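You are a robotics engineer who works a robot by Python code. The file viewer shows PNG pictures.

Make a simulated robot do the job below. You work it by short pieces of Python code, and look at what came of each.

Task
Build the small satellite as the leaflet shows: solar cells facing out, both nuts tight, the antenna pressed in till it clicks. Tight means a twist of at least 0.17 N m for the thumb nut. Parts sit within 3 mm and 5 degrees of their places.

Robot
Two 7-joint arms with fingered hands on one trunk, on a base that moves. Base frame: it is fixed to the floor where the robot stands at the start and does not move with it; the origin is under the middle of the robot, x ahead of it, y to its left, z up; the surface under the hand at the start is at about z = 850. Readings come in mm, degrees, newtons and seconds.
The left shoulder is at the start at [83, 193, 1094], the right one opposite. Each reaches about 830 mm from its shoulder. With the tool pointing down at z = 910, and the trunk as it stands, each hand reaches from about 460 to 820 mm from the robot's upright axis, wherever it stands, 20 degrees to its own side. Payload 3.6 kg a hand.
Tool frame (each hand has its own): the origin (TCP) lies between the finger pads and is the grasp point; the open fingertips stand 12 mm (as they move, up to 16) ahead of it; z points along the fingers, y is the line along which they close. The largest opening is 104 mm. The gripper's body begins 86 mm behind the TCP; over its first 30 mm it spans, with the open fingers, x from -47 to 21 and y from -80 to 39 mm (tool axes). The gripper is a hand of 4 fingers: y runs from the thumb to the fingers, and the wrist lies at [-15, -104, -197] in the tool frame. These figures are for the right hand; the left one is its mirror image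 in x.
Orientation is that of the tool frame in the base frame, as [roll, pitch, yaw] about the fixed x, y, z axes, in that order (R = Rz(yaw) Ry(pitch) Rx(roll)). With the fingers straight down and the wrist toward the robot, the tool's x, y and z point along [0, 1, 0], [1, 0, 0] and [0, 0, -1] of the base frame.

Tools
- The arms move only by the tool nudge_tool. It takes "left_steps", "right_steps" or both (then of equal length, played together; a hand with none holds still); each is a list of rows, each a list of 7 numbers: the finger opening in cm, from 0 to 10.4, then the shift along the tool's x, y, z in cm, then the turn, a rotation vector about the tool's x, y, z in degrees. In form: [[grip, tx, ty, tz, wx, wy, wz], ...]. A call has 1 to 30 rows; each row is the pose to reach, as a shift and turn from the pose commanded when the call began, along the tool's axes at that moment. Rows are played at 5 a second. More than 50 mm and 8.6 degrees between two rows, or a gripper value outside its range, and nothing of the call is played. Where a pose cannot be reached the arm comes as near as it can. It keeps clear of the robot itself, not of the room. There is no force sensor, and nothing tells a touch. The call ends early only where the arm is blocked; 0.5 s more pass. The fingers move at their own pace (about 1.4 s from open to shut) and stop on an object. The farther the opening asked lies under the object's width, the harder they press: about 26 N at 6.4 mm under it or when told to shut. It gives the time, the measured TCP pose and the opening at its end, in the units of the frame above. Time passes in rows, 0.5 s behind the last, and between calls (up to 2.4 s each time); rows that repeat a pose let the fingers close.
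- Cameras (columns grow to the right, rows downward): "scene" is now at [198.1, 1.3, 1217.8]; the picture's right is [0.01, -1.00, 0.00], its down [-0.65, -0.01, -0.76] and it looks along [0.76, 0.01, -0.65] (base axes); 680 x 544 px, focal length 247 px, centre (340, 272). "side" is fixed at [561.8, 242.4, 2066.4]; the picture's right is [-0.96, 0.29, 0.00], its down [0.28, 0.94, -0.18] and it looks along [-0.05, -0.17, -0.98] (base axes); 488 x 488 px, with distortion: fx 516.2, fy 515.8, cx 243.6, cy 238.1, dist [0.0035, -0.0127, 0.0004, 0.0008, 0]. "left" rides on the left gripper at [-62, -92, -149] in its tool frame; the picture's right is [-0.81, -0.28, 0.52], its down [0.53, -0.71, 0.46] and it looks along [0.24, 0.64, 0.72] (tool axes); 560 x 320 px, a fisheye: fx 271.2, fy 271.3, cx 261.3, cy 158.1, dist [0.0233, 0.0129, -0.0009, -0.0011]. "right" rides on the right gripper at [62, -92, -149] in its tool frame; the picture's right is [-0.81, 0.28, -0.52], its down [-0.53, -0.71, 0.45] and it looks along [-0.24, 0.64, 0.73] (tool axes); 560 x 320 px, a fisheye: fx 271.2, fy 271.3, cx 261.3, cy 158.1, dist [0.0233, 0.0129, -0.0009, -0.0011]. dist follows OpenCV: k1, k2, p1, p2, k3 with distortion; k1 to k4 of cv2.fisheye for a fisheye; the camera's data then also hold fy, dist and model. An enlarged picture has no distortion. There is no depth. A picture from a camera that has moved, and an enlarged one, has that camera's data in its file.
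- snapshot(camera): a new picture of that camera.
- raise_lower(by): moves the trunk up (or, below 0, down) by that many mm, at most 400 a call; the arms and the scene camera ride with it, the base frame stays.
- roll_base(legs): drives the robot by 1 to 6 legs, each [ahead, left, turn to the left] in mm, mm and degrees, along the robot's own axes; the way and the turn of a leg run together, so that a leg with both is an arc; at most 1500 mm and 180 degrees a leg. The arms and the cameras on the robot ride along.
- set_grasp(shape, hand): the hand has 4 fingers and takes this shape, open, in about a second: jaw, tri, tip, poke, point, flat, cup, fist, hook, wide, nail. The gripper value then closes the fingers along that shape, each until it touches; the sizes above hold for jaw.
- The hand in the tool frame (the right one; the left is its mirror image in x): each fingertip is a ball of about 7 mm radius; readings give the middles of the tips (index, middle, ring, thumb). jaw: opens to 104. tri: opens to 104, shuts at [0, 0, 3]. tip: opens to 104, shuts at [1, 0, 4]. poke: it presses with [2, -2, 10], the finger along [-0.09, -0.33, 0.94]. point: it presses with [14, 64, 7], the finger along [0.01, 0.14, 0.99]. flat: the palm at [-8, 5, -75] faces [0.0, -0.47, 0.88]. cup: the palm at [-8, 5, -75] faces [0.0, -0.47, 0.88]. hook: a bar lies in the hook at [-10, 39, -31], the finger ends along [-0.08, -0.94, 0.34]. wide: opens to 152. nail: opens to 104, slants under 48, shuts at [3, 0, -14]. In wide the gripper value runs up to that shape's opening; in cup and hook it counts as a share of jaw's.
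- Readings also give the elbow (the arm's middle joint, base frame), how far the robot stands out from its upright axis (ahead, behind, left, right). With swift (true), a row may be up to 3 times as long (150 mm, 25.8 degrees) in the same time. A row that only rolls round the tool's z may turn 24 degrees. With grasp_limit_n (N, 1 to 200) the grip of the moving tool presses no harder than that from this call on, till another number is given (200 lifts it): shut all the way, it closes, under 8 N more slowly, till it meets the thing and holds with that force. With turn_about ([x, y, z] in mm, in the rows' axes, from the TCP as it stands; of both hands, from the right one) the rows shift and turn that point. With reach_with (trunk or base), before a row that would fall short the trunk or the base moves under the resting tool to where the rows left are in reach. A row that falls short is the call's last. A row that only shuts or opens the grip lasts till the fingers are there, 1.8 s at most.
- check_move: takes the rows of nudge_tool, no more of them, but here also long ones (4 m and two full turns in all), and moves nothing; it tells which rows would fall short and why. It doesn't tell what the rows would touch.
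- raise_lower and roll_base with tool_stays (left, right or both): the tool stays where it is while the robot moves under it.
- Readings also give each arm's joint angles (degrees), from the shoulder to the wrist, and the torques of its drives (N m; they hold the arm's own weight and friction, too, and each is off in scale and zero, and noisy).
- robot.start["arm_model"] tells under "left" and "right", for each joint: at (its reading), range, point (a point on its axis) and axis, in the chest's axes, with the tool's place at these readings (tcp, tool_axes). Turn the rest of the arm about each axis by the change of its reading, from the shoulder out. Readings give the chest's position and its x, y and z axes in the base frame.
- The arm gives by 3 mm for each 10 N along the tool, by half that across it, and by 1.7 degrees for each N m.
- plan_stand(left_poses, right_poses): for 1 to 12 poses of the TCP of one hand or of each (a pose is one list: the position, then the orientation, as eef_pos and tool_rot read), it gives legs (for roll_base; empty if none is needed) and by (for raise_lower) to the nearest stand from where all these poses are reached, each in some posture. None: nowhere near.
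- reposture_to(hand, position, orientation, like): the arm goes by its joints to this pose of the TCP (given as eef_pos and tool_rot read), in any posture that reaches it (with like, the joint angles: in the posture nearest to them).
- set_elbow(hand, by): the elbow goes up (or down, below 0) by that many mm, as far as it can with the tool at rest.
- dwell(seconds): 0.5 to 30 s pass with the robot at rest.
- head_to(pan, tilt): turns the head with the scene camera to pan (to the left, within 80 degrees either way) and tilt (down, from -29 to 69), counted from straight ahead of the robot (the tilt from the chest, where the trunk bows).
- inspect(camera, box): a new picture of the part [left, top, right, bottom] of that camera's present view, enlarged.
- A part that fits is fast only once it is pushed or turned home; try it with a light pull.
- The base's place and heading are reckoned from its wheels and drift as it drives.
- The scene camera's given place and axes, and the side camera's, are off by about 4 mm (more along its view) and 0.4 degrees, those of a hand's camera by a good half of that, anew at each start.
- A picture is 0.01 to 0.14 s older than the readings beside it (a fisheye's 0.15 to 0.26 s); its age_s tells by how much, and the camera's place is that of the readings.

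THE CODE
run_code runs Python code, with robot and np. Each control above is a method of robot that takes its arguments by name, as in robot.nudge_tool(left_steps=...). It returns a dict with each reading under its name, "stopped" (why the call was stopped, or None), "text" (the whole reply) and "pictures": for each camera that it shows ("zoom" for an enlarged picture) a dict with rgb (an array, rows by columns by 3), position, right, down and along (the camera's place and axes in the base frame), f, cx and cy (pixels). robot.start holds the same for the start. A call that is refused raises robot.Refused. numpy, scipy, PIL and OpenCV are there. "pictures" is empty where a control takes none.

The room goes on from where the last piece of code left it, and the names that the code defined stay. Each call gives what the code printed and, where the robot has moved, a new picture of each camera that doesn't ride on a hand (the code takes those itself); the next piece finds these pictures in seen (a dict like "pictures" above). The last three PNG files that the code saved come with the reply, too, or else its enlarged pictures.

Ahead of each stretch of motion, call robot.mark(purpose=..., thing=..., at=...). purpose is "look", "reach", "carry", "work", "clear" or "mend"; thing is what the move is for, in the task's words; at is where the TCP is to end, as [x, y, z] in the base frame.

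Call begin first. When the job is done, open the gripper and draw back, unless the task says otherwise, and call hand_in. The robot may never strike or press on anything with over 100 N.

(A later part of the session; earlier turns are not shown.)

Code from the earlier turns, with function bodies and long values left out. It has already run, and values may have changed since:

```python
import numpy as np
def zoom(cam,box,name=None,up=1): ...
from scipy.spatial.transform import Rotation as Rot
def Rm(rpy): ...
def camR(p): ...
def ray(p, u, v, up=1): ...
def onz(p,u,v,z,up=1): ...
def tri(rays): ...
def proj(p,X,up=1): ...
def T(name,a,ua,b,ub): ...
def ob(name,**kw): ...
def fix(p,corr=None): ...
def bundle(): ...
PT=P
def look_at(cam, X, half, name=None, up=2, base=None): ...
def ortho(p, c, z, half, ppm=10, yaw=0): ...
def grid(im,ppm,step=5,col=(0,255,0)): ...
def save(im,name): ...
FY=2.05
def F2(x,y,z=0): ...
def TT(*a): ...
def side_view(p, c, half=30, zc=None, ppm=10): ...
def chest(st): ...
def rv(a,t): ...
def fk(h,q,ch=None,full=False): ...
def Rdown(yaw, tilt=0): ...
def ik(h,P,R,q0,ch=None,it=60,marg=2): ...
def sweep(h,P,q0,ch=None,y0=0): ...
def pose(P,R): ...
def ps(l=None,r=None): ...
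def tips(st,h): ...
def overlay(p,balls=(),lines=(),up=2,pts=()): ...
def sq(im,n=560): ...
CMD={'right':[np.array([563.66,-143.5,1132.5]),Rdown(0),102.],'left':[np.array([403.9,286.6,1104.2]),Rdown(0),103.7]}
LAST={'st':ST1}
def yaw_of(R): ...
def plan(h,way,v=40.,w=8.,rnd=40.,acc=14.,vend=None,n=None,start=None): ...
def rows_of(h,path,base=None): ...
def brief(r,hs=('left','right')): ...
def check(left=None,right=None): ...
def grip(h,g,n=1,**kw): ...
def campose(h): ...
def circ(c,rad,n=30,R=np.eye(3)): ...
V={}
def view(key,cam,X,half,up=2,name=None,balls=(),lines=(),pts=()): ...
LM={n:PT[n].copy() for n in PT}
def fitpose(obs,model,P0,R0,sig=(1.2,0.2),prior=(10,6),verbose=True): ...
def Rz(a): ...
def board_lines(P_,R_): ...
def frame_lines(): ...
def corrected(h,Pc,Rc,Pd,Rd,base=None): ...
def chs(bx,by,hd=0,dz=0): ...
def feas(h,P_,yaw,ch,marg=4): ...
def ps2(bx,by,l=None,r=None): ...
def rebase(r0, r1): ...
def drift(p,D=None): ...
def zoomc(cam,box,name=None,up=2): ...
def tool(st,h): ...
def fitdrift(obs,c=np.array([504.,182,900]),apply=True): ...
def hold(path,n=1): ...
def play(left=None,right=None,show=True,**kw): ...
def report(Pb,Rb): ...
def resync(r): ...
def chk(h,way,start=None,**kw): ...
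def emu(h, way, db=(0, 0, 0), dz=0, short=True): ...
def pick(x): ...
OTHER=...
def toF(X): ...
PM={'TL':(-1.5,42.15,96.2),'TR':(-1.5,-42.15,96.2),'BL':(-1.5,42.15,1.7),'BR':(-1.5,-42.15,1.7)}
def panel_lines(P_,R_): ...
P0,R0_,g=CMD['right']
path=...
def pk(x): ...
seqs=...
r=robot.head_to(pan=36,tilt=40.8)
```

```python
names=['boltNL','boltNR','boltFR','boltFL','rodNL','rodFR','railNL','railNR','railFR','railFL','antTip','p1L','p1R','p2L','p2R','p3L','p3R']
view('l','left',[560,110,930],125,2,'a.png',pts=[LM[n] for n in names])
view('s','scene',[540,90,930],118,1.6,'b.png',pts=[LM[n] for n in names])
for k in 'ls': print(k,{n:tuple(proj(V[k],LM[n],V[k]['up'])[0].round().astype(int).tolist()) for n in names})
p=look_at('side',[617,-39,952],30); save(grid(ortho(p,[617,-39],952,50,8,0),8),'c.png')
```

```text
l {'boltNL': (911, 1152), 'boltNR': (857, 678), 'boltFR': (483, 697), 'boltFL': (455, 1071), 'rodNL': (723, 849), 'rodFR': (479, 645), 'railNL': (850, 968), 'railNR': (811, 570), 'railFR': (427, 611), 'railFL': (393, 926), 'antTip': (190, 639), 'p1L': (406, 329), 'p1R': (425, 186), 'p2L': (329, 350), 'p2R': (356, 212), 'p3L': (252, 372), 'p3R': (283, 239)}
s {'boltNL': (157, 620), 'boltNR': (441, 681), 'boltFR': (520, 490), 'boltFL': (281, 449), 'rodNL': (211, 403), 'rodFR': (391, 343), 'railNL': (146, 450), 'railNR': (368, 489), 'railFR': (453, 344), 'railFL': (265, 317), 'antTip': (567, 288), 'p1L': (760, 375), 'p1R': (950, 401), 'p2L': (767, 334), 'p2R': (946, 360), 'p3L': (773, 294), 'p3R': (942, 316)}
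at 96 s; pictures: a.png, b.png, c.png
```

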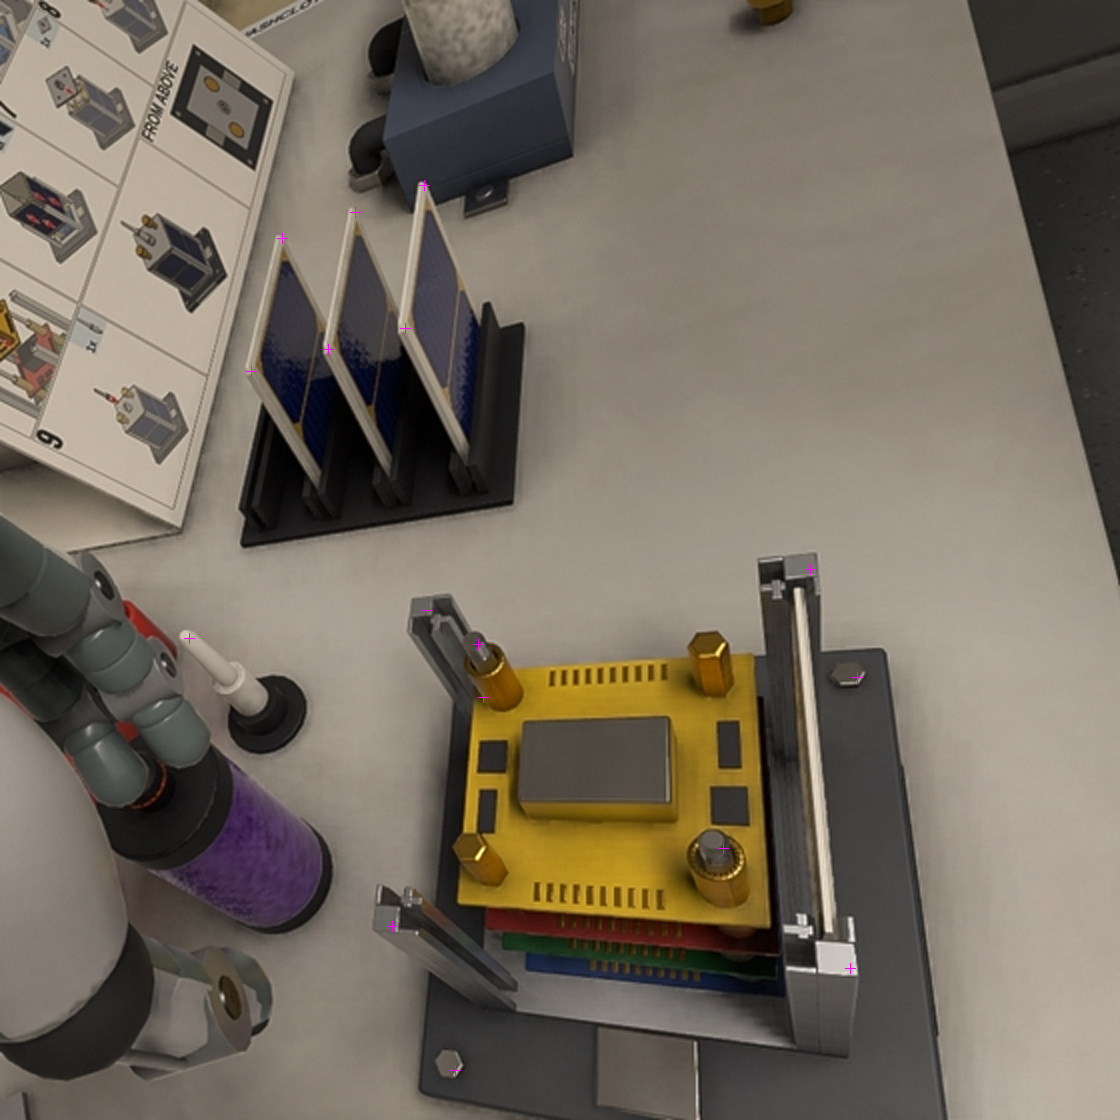

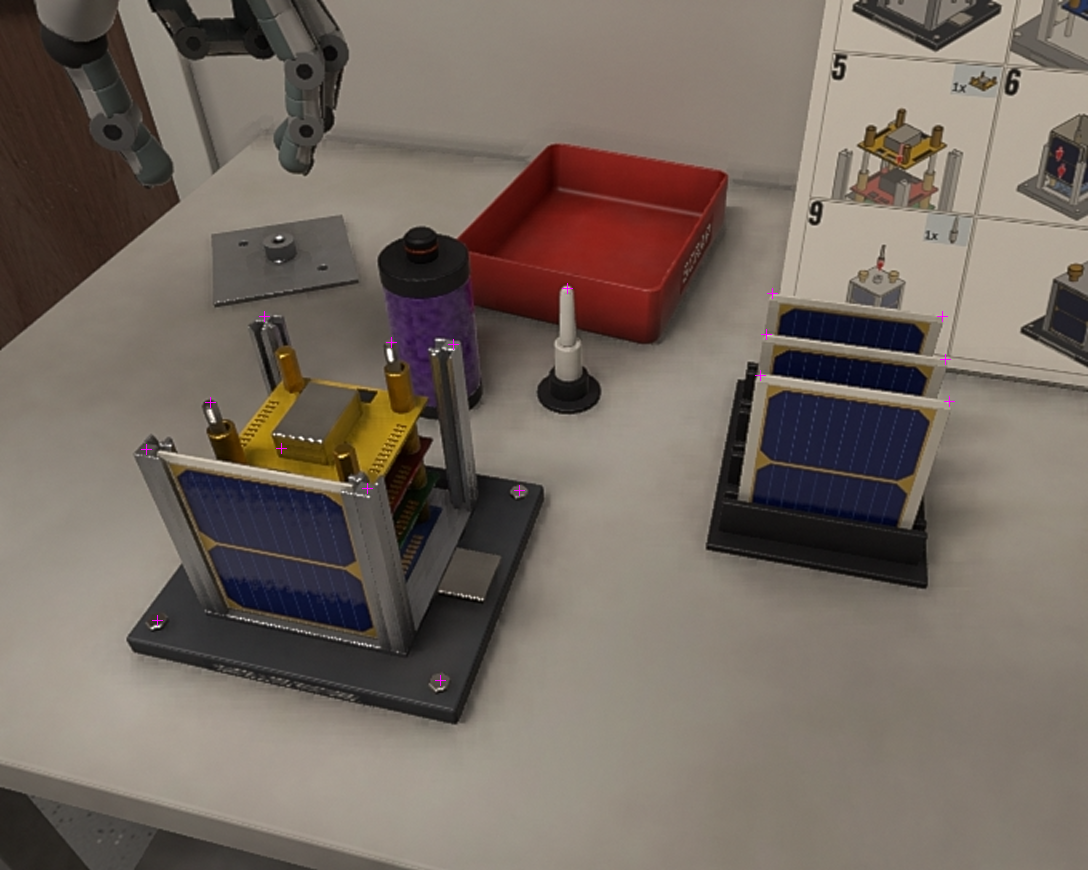

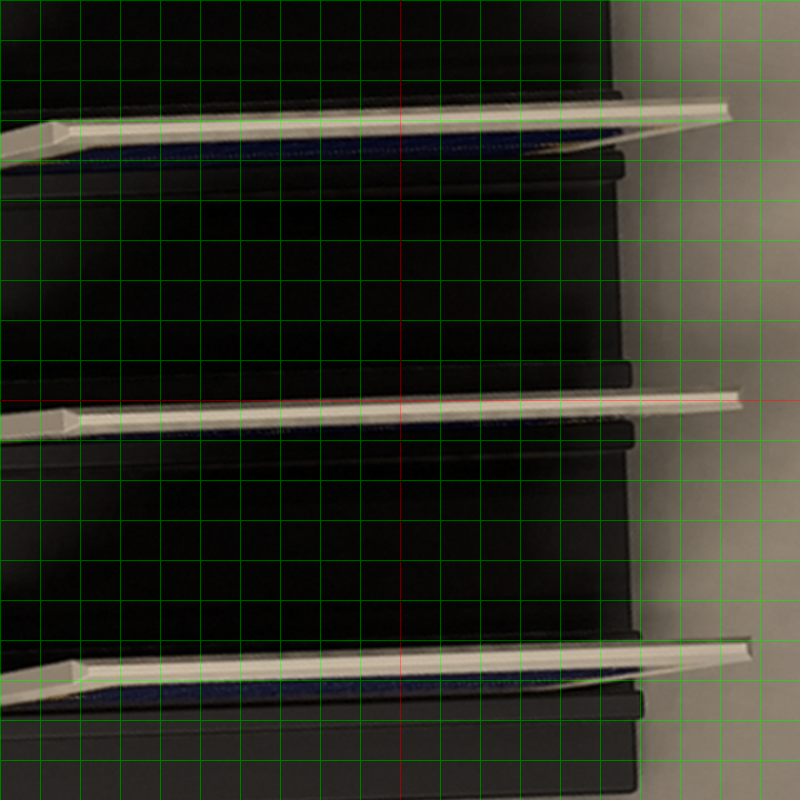

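```python
fitdrift({'s':{'boltNL':(156,622),'boltNR':(439,682),'boltFR':(519,491),'rodNL':(209,405),'rodFR':(390,346),'antTip':(566,290),'p1L':(759,377),'p1R':(948,403),'p3L':(772,296),'p3R':(940,318)}})
PC={i:(PT['p%dL'%i]+PT['p%dR'%i])/2 for i in (1,2,3)}; PY={1:2.0,2:1.8,3:1.9}
def approach_panel(i,via):
    c=PC[i]
    return plan('left',via+[([c[0],c[1],1015],Rdown(PY[i]),16),([c[0],c[1],980],Rdown(PY[i]),16)])
path=approach_panel(3,[([615,90,1045],Rdown(-20),25)])
ck=check(left=path+plan('left',[([PC[3][0],PC[3][1],944],Rdown(2),16),([PC[3][0],PC[3][1],1075],Rdown(2),16),([540,70,1078],Rdown(50),16),([506,136,1078],Rdown(92),16),([506,136,962],Rdown(92),16)],start=path[-1],rnd=5))
if ck['text'].startswith('every'):
    r=play(left=hold(path))
    B=[(t,7) for t in tips(r,'left')]
    Ls=[[PT['p%dL'%i],PT['p%dR'%i]] for i in (1,2,3)]
    view('l','left',PC[3]+[-10,0,0],100,1.6,'a.png',balls=B,lines=Ls)
    print({n:tuple(proj(V['l'],LM[n],1.6)[0].round().astype(int).tolist()) for n in ['p1L','p1R','p2L','p2R','p3L','p3R']})
```

```text
drift step [ 0.69 -0.46 -0.02  0.62] res px [-0.1 -0.1  0.4  0.8 -0.6  0.7  0.1  0.  -0.3 -1.6  0.1 -0.4 -0.3 -0.1  0.3  0.2 -0.4 -0.6  0.7  0. ]
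every row is in reach
left fingertips at the last pose, as now bent (base frame): [[512.0, 164.0, 957.0], [495.0, 164.0, 957.0], [481.0, 128.0, 1016.0], [507.0, 107.0, 958.0]]
t 100.0 stopped: None | base [53.3, 1.9, -20.1] chest [115.0, -22.3, 1105.9]
  left [651.27 -36.66 979.83] yaw 1.9 err [-0.13  1.58 -0.17] [-0.21  0.19 -0.01] grip 14.3 
    tips [[-8.2, 15.9, 3.5], [8.7, 14.7, 3.7], [25.4, -7.3, -55.2], [-0.3, -15.8, 3.1]] 
    q [-13.7, 144.7, 48.3, 108.0, 80.8, -65.3, 92.0] elbow [447.9, 234.1, 1263.6] 
    tq [14.16, 2.02, 6.21, -3.33, -0.94, 0.1, 0.03]
{'p1L': (339, 833), 'p1R': (793, 624), 'p2L': (291, 636), 'p2R': (688, 435), 'p3L': (247, 462), 'p3R': (594, 264)}
at 100 s; pictures: scene, side, a.png
```

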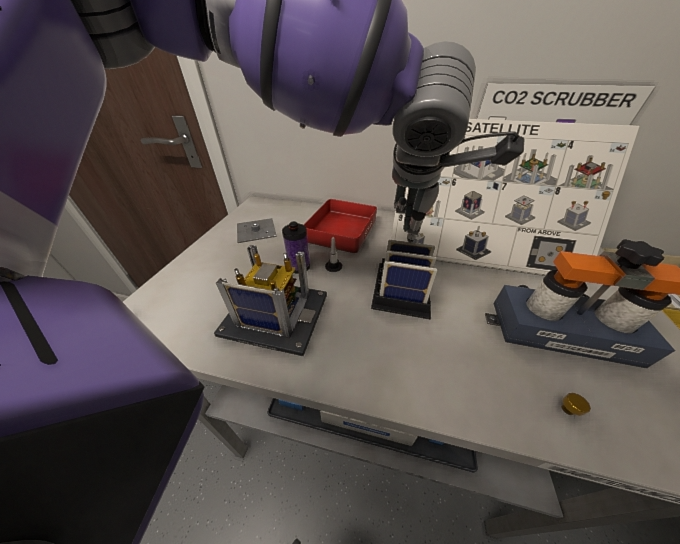

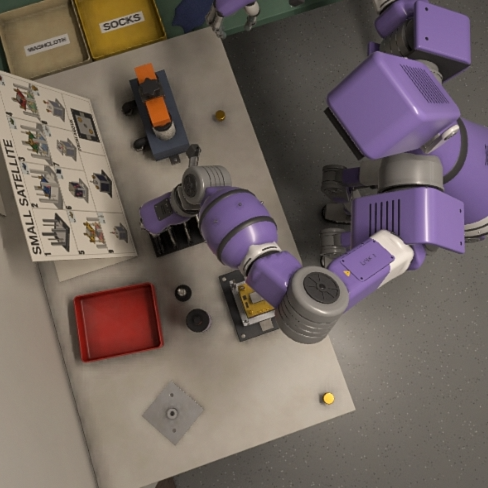

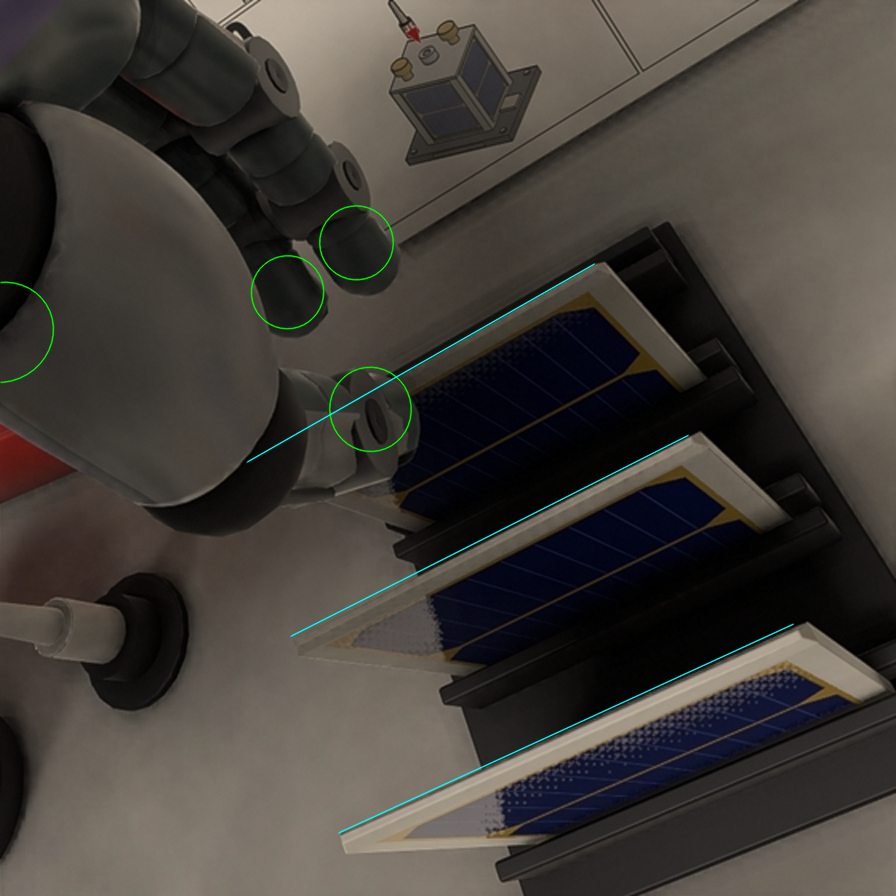

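```python
def take_panel(i,dx=-1.0,dy=-0.8):
    c=PC[i]
    play(left=plan('left',[([c[0]+dx,c[1]+dy,944],Rdown(PY[i]),16)],v=15,acc=8),show=False)
    return grip('left',0,grasp_limit_n=12)
r=take_panel(3)
robot.mark(purpose='carry',thing='solar panel for the right face',at=[506,135,962])
P0,R0_,g=CMD['left']
r=play(left=hold(plan('left',[(P0+[0,0,36],R0_,0)],v=8,acc=4)))
Lp=panel_lines(np.r_[PC[3][:2],854+36],Rz(PY[3]))
view('l','left',PC[3]+[0,0,10],100,1.4,'a.png',lines=Lp)
tgt=F2(0,-45.85-1.0)
path=plan('left',[(P0+[0,0,131],R0_,0),([540,70,1080],Rdown(55),0),([tgt[0],tgt[1],1080],Rdown(FY+90),0),([tgt[0],tgt[1],1066],Rdown(FY+90),0)],rnd=45,v=35,acc=10)
ck=check(left=path+plan('left',[([tgt[0],tgt[1],962],Rdown(FY+90),0)],start=path[-1]))
```

```text
t 102.4 stopped: None | base [53.3, 1.8, -20.1] chest [113.9, -22.8, 1108.2]
  left [651.57 -39.16 943.03] yaw 1.9 err [ 1.17 -0.12 -0.97] [-0.11  0.3  -0.01] grip 0.0 
    tips [[-8.8, 5.2, 4.4], [9.3, 5.7, 3.4], [24.8, -6.8, -58.2], [0.2, -7.5, 2.7]] 
    q [-25.8, 140.6, 57.7, 109.3, 71.0, -71.4, 94.6] elbow [474.2, 242.2, 1216.6] 
    tq [14.11, 2.74, 7.35, -1.54, -0.93, 0.03, 0.04]
t 104.2 stopped: None | base [53.3, 1.8, -20.1] chest [113.7, -22.8, 1108.3]
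  left [650.47 -39.26 981.53] yaw 1.8 err [ 0.07 -0.22  1.53] [-0.21  0.19 -0.11] grip 0.0 
    tips [[-8.8, 5.2, 4.4], [9.3, 5.7, 3.4], [25.3, -5.1, -65.8], [0.1, -6.9, 2.3]] 
    q [-21.9, 140.7, 59.4, 107.8, 76.0, -73.4, 90.6] elbow [465.6, 242.9, 1230.7] 
    tq [14.36, 2.75, 7.39, -2.66, -0.86, 0.04, 0.01]
every row is in reach
left fingertips at the last pose, as now bent (base frame): [[514.0, 140.0, 957.0], [496.0, 140.0, 958.0], [480.0, 129.0, 1026.0], [505.0, 128.0, 958.0]]
at 104 s; pictures: scene, side, a.png
```

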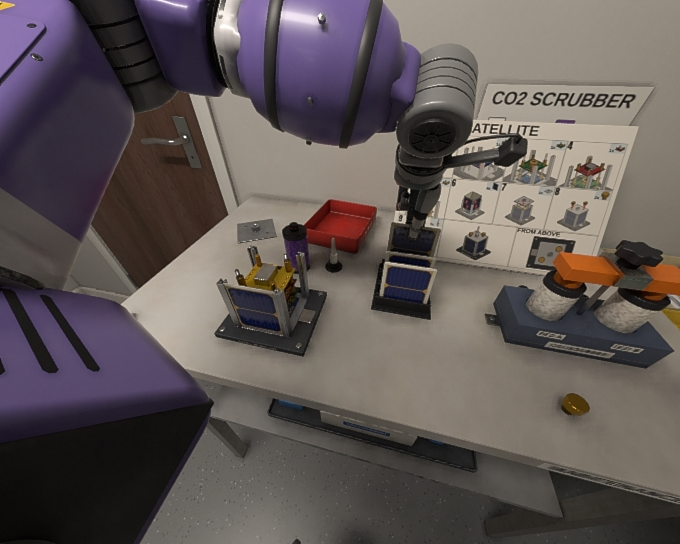

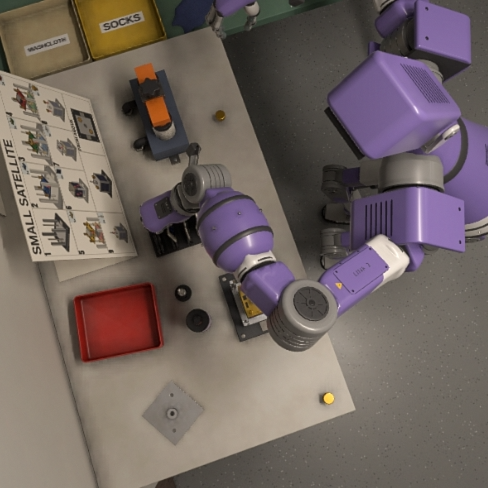

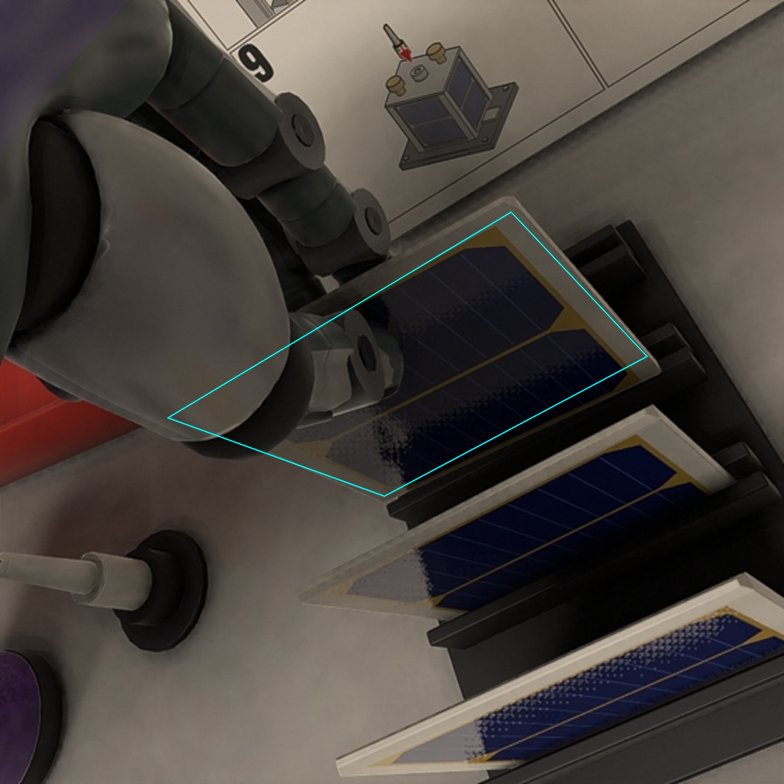

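```python
r=play(left=hold(path))
c=F2(0,-46,1005)
view('l','left',c,100,2,'a.png'); view('s','scene',c,68,1.6,'b.png');
```

```text
t 108.7 stopped: None | base [53.3, 1.8, -20.1] chest [115.1, -22.7, 1105.2]
  left [ 505.49  136.05 1066.03] yaw 92.0 err [-0.24  1.22  0.03] [-0.21  0.19 -0.06] grip 0.0 
    tips [[-9.0, 5.5, 4.8], [7.8, 6.0, 3.5], [25.2, -4.1, -66.1], [-1.1, -7.0, 1.8]] 
    q [10.7, 140.3, 38.5, 117.2, 121.4, -109.7, 159.7] elbow [368.2, 285.3, 1317.8] 
    tq [8.97, 4.41, 4.87, -4.15, -0.49, -0.84, 0.02]
at 109 s; pictures: scene, side, a.png, b.png
```

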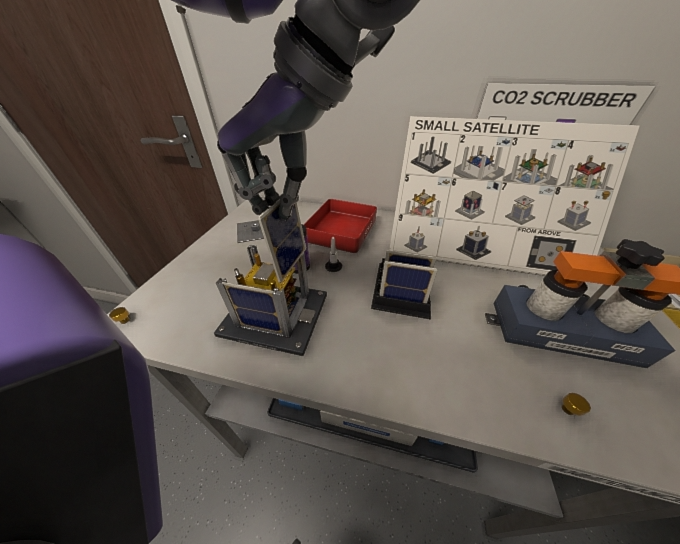

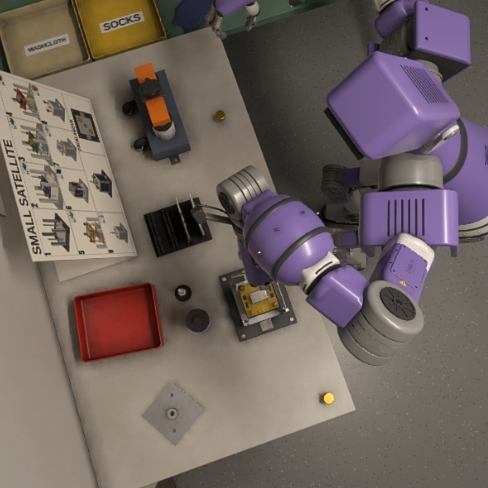

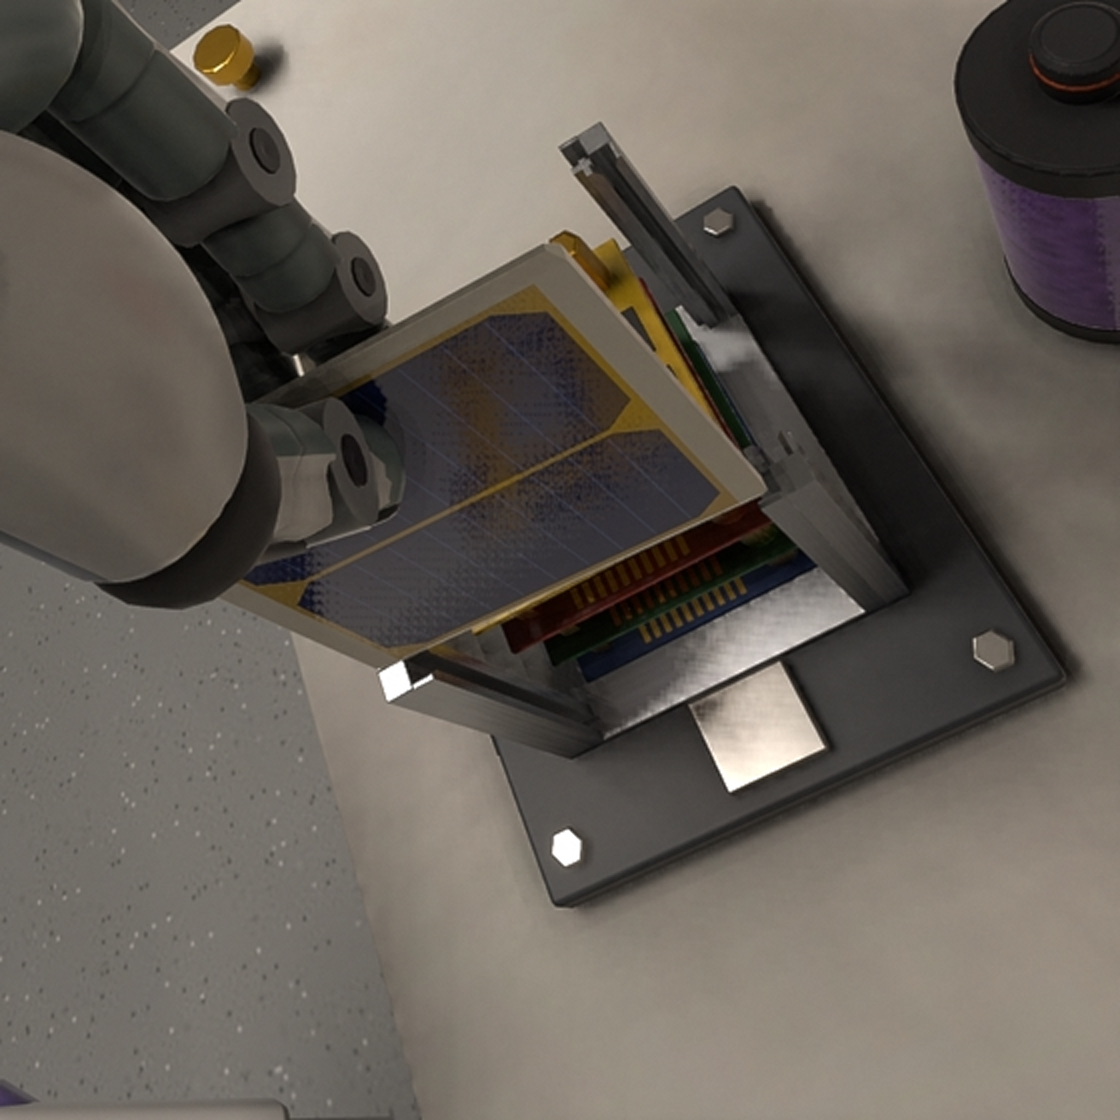

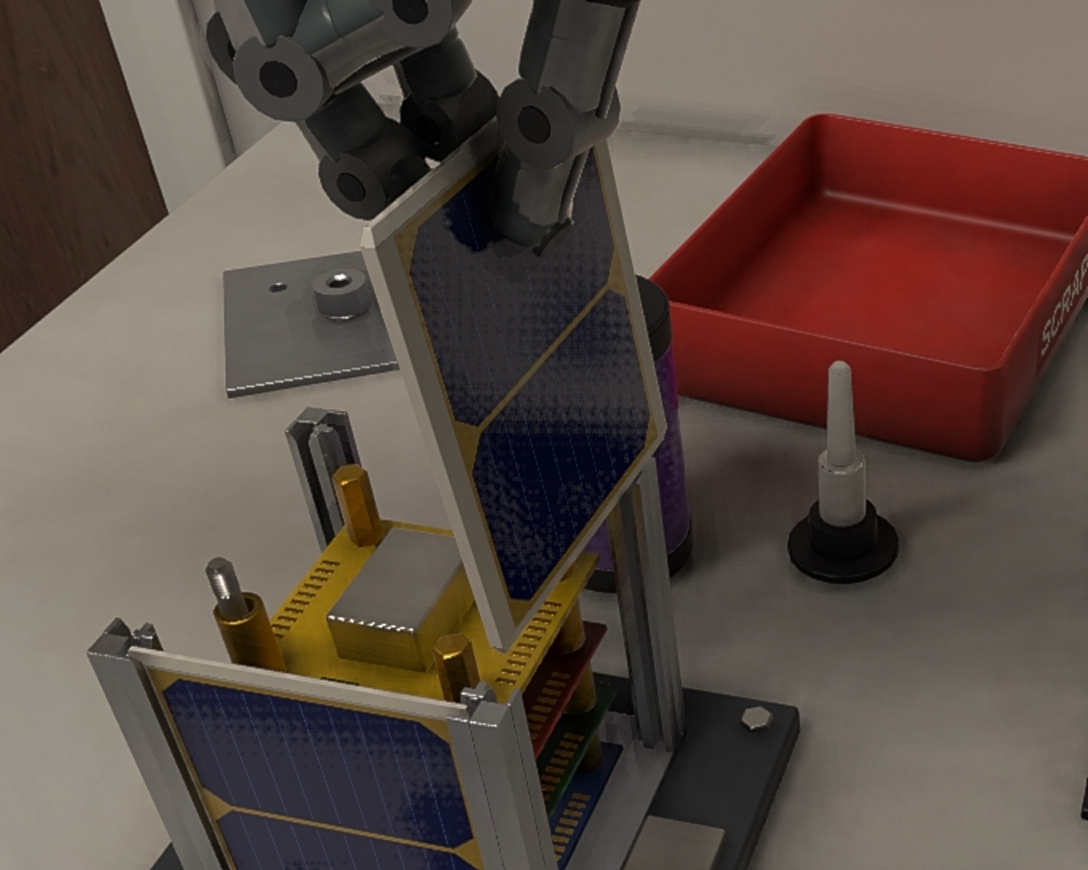

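```python
obs={'l':{'railNR':(396,681),'railFR':(790,472),'railFL':(595,137),'boltNR':(566,847),'boltFR':(993,650),'boltFL':(718,221),'TR':(560,259),'BR':(765,492),'BL':(379,670)},
's':{'railNL':(108,646),'railNR':(490,712),'railFL':(313,415),'rodNL':(218,565),'boltFR':(756,717),'antTip':(840,366),'TL':(376,246),'BL':(506,645),'BR':(664,433)}}
Pp,Rp=fitpose(obs,PM,F2(0,-47,976),Rz(FY+90)); print(toF(Pp))
for n,o in {'apexL':{'s':(478,430),'l':(304,583)},'apexR':{'s':(610,287),'l':(609,433)},'BL':{'s':(506,645),'l':(379,670)},'BR':{'s':(664,433),'l':(765,492)}}.items():
    X,e=tri([ray(V[k+'*'],*uv,V[k]['up']) for k,uv in o.items()]); print(n,toF(X),e,Rp.T@(X-Pp))
for k,nm in (('l','a.png'),('s','b.png')):
    im=overlay(V[k+'*'],(),panel_lines(Pp,Rp)+frame_lines(),V[k]['up']); save(im[100:760,200:900],nm)
```

```text
pose [505.39 130.99 978.01] rpy [ 0.22  4.03 88.3 ] sd [0.39 0.63 0.59 0.41 0.26 0.52] rms px 3.56
  view l shift(world) [2.69 0.85 0.36] rot [ 0.16 -0.08 -0.19]
  view s shift(world) [-0.39 -0.39 -0.63] rot [ 0.04 -0.07 -0.04]
  big: [('l', 'BR', array([2.9, 7.4])), ('s', 'BL', array([-8.,  5.])), ('s', 'BR', array([-6.8, -3.1]))]
[ -0.48 -50.67 978.01]
apexL [ -29.8   -47.8  1027.58] [0.22, 0.22] [-2.55 29.64 49.4 ]
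apexR [  29.51  -51.82 1027.16] [0.82, 0.82] [ -2.65 -29.82  49.2 ]
BL [-41.86 -50.37 981.25] [0.6, 0.6] [-2.63 41.32  2.91]
BR [ 41.9  -54.83 979.08] [1.56, 1.56] [ -1.45 -42.56   1.13]
at 109 s; pictures: a.png, b.png
```

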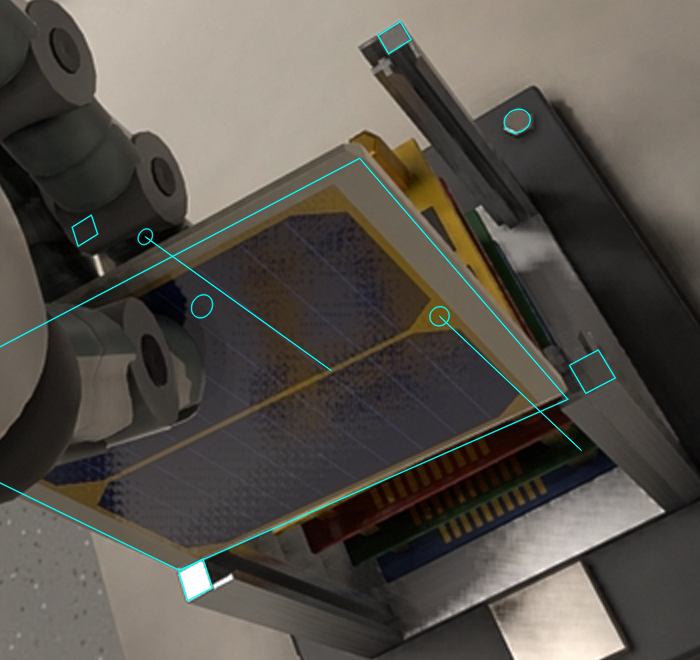

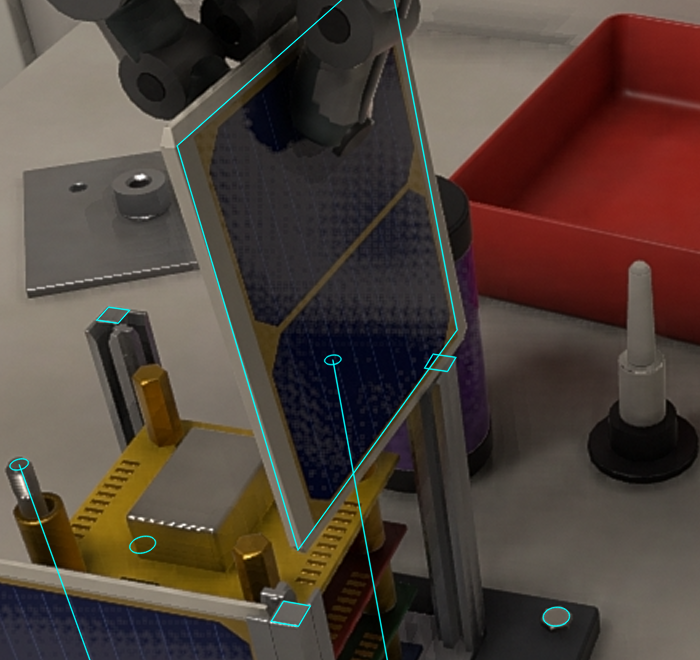

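```python
cb=F2(0,-50,978)
view('s2','scene',cb+[0,0,5],36,1.6,'a.png'); view('l2','left',cb+[0,0,12],52,2,'b.png')
view('sd','side',F2(0,-30,975),32,2,'c.png');
```

```text
at 109 s; pictures: a.png, b.png, c.png
```

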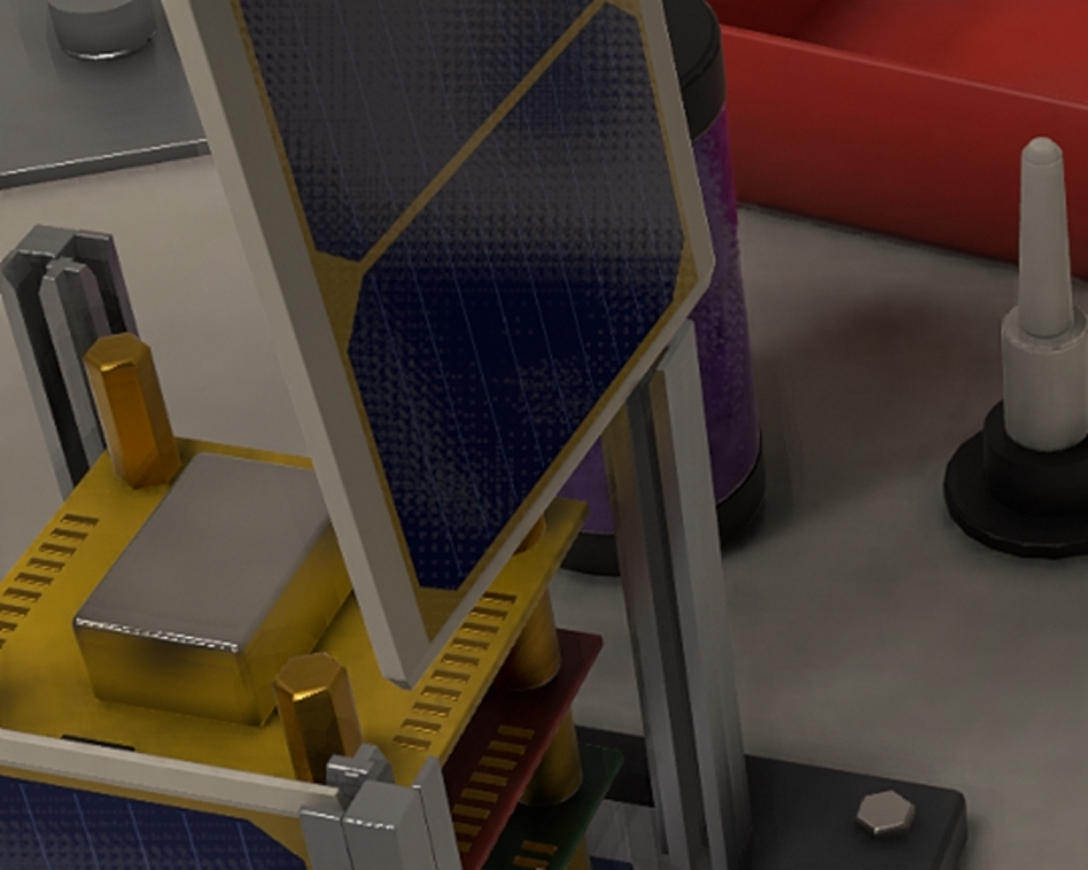

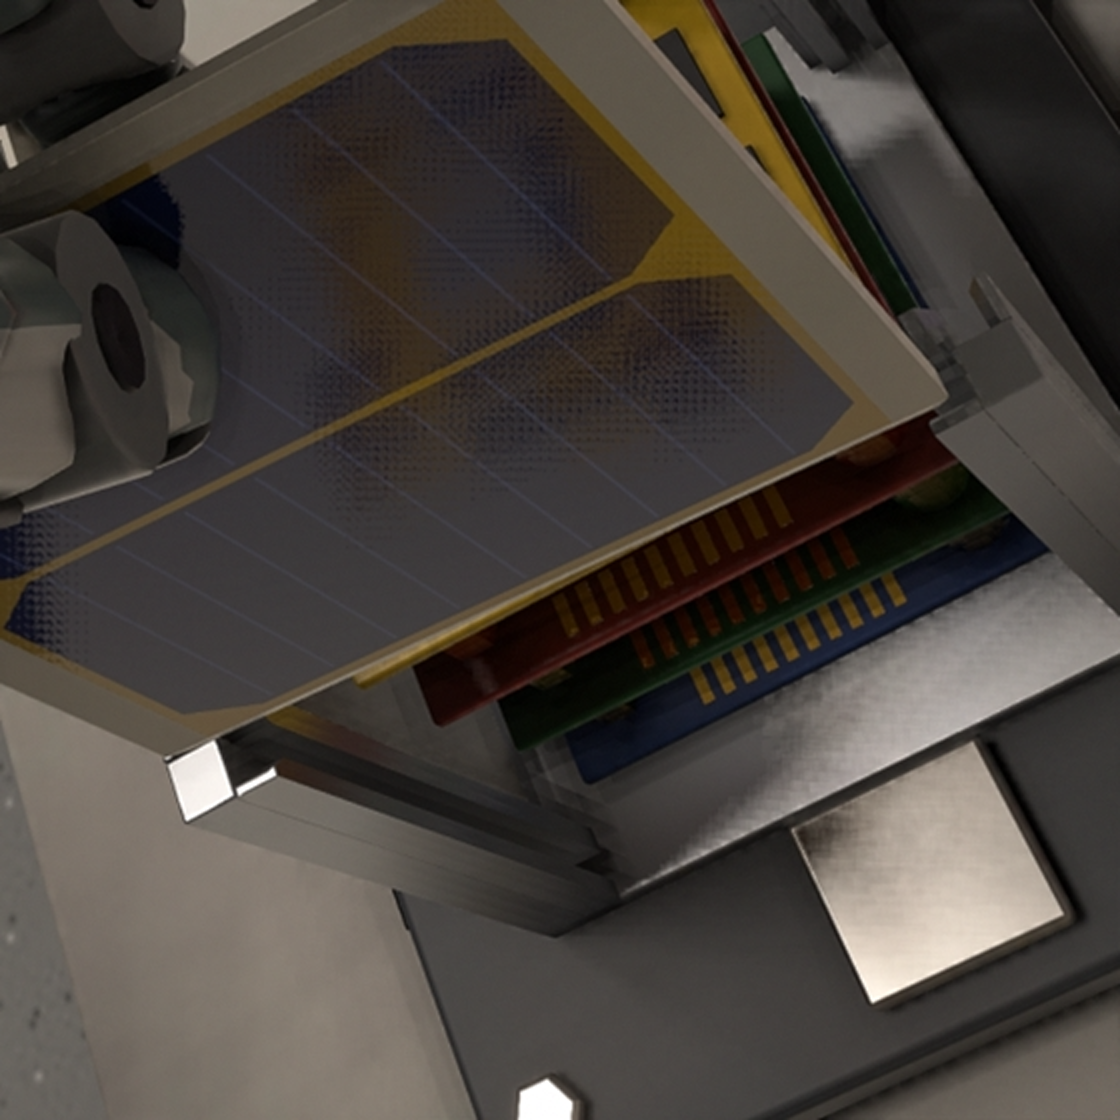

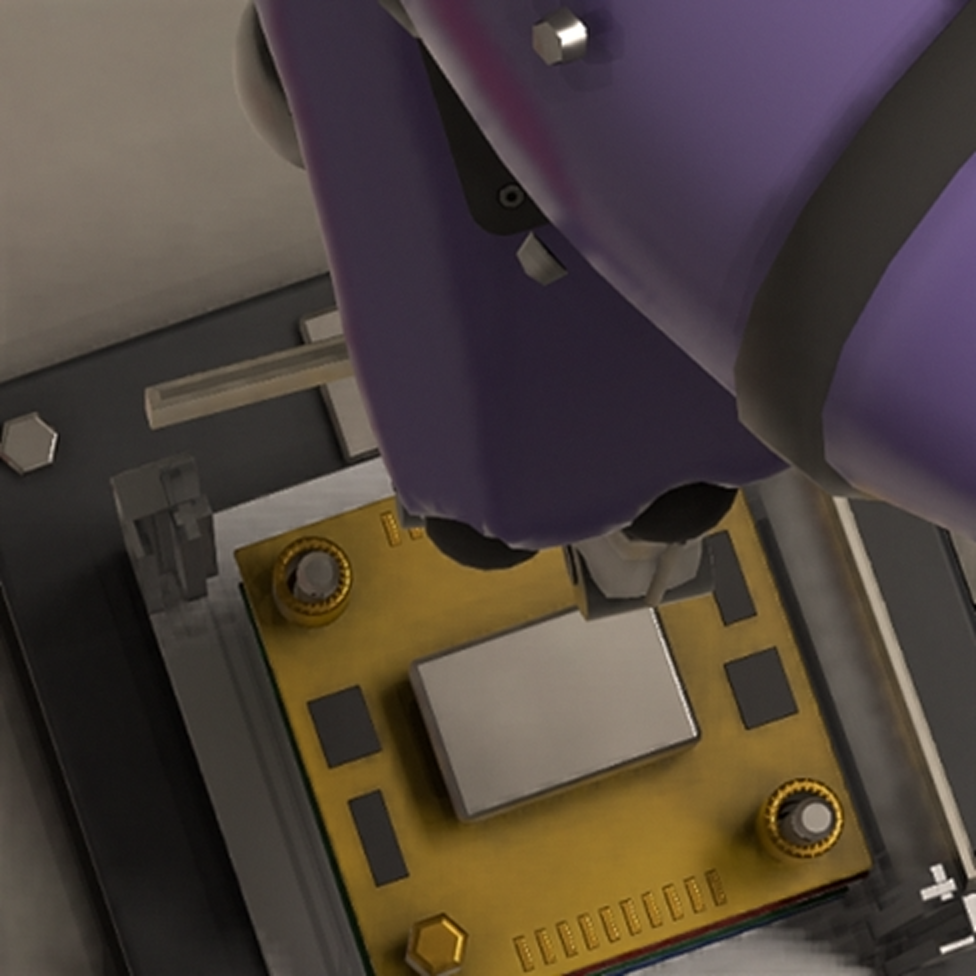

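```python
def conv(a,b,uv):
    o,d=ray(V[a],*uv,V[a]['up']); return tuple(proj(V[b],o+d*300,V[b]['up'])[0])
PM.update({'gBL':(-2.0,37.2,3.8),'gBR':(-2.0,-37.2,3.8),'gTL':(-2.0,37.2,94.6),'gTR':(-2.0,-37.2,94.6),'aL':(-2.0,29.7,49.1),'aR':(-2.0,-29.7,49.1),'kR':(0,-41.3,98),'kL':(0,41.3,98)})
obs['s'].update({n:conv('s2','s',uv) for n,uv in {'gBL':(430,642),'gBR':(697,276),'aL':(364,265),'BL':(404,681),'BR':(713,272),'boltFR':(885,811),'railNR':(381,804)}.items()}); obs['s']['aR']=(610,287)
obs['l'].update({n:conv('l2','l',uv) for n,uv in {'gBR':(887,421),'aR':(635,279),'aL':(17,581),'BR':(944,398),'BL':(166,757),'railNR':(201,781),'railFR':(997,364)}.items()}); obs['l']['gTR']=(535,284)
obs['sd']={'rodFR':(318,573),'rodNL':(816,818),'boltFR':(29,442),'kR':(155,421)}
for ks in (['s'],['l'],['s','l'],['s','l','sd']):
    Pp,Rp=fitpose({k:obs[k] for k in ks},PM,F2(0,-47,976),Rz(FY+90),sig=(2,0.25),verbose=len(ks)>1); print(ks,toF(Pp),Rot.from_matrix(Rp).as_euler('xyz',degrees=True))
```

```text
['s'] [  1.16 -51.75 976.98] [ 0.29  5.05 87.52]
['l'] [ -0.26 -49.57 978.3 ] [ 0.33  2.9  89.3 ]
pose [505.58 131.22 978.11] rpy [ 0.3   3.42 88.76] sd [0.29 0.45 0.4  0.36 0.18 0.36] rms px 3.73
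  view s shift(world) [ 0.02  0.45 -0.71] rot [ 0.03 -0.02 -0.12]
  view l shift(world) [ 2.87  0.48 -0.05] rot [ 0.21 -0.16 -0.21]
  big: [('s', 'TL', array([ 9.7, -1. ])), ('s', 'BR', array([-8.5, -2.4])), ('s', 'gBL', array([-4.6, -0.1])), ('s', 'gBR', array([-7.3, -0.3])), ('s', 'aR', array([-3.7, -1.6])), ('l', 'BR', array([1.5, 5.2])), ('l', 'gBR', array([2.7, 3.6]))]
['s', 'l'] [ -0.28 -50.45 978.11] [ 0.3   3.42 88.76]
pose [505.99 131.7  977.48] rpy [ 0.64  3.82 89.1 ] sd [0.3  0.4  0.43 0.36 0.18 0.36] rms px 3.92
  view s shift(world) [ 0.1   0.85 -0.71] rot [ 0.01  0.01 -0.11]
  view l shift(world) [ 4.84  1.7  -0.02] rot [-0.09 -0.34 -0.1 ]
  view sd shift(world) [-2.64 -4.42  0.29] rot [-0.25 -0.05  0.16]
  big: [('s', 'TL', array([ 8.8, -2.3])), ('s', 'BR', array([-9.9, -1.2])), ('s', 'gBL', array([-4.2, -0.4])), ('s', 'gBR', array([-8.7,  0.8])), ('s', 'aR', array([-5.7, -0.8])), ('l', 'BR', array([1.1, 5.1])), ('l', 'gBR', array([2.3, 3.5])), ('sd', 'kR', array([ 1. , -6.5]))]
['s', 'l', 'sd'] [  0.15 -49.98 977.48] [ 0.64  3.82 89.1 ]
at 109 s; pictures: none, as the robot has not moved
```

```python
Pp=F2(0.2,-50.7,977.6); Rp=Rm([0.3,3.9,88.5])
a=corrected('left',Pp,Rp,F2(0,-45.85,970),Rz(FY+90))
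path=plan('left',[a],v=5,w=2,acc=4)
ck=check(left=path+plan('left',[(a[0]-[0,0,97],a[1],0)],start=a))
if ck['text'].startswith('every'):
    r=play(left=hold(path))
    cb=F2(0,-46,970); Lp=panel_lines(F2(0,-45.85,970),Rz(FY+90))
    view('s','scene',cb+[0,0,22],50,1.6,'a.png'); view('l','left',cb+[0,0,25],72,2,'b.png')
```

```text
every row is in reach
left fingertips at the last pose, as now bent (base frame): [[513.0, 140.0, 956.0], [496.0, 139.0, 957.0], [480.0, 123.0, 1026.0], [505.0, 127.0, 958.0]]
t 110.0 stopped: None | base [53.3, 1.9, -20.1] chest [115.0, -22.7, 1105.2]
  left [ 506.19  133.65 1058.23] yaw 95.6 err [ 1.32  0.05 -0.22] [0.02 0.04 0.  ] grip 0.0 
    tips [[-9.0, 5.5, 4.8], [7.8, 6.0, 3.5], [25.2, -4.1, -66.1], [-1.1, -7.0, 1.8]] 
    q [8.4, 144.2, 37.2, 116.5, 122.7, -109.7, 164.1] elbow [377.3, 265.8, 1326.5] 
    tq [9.32, 3.71, 4.6, -4.15, -0.43, -0.77, 0.03]
at 110 s; pictures: scene, side, a.png, b.png
```

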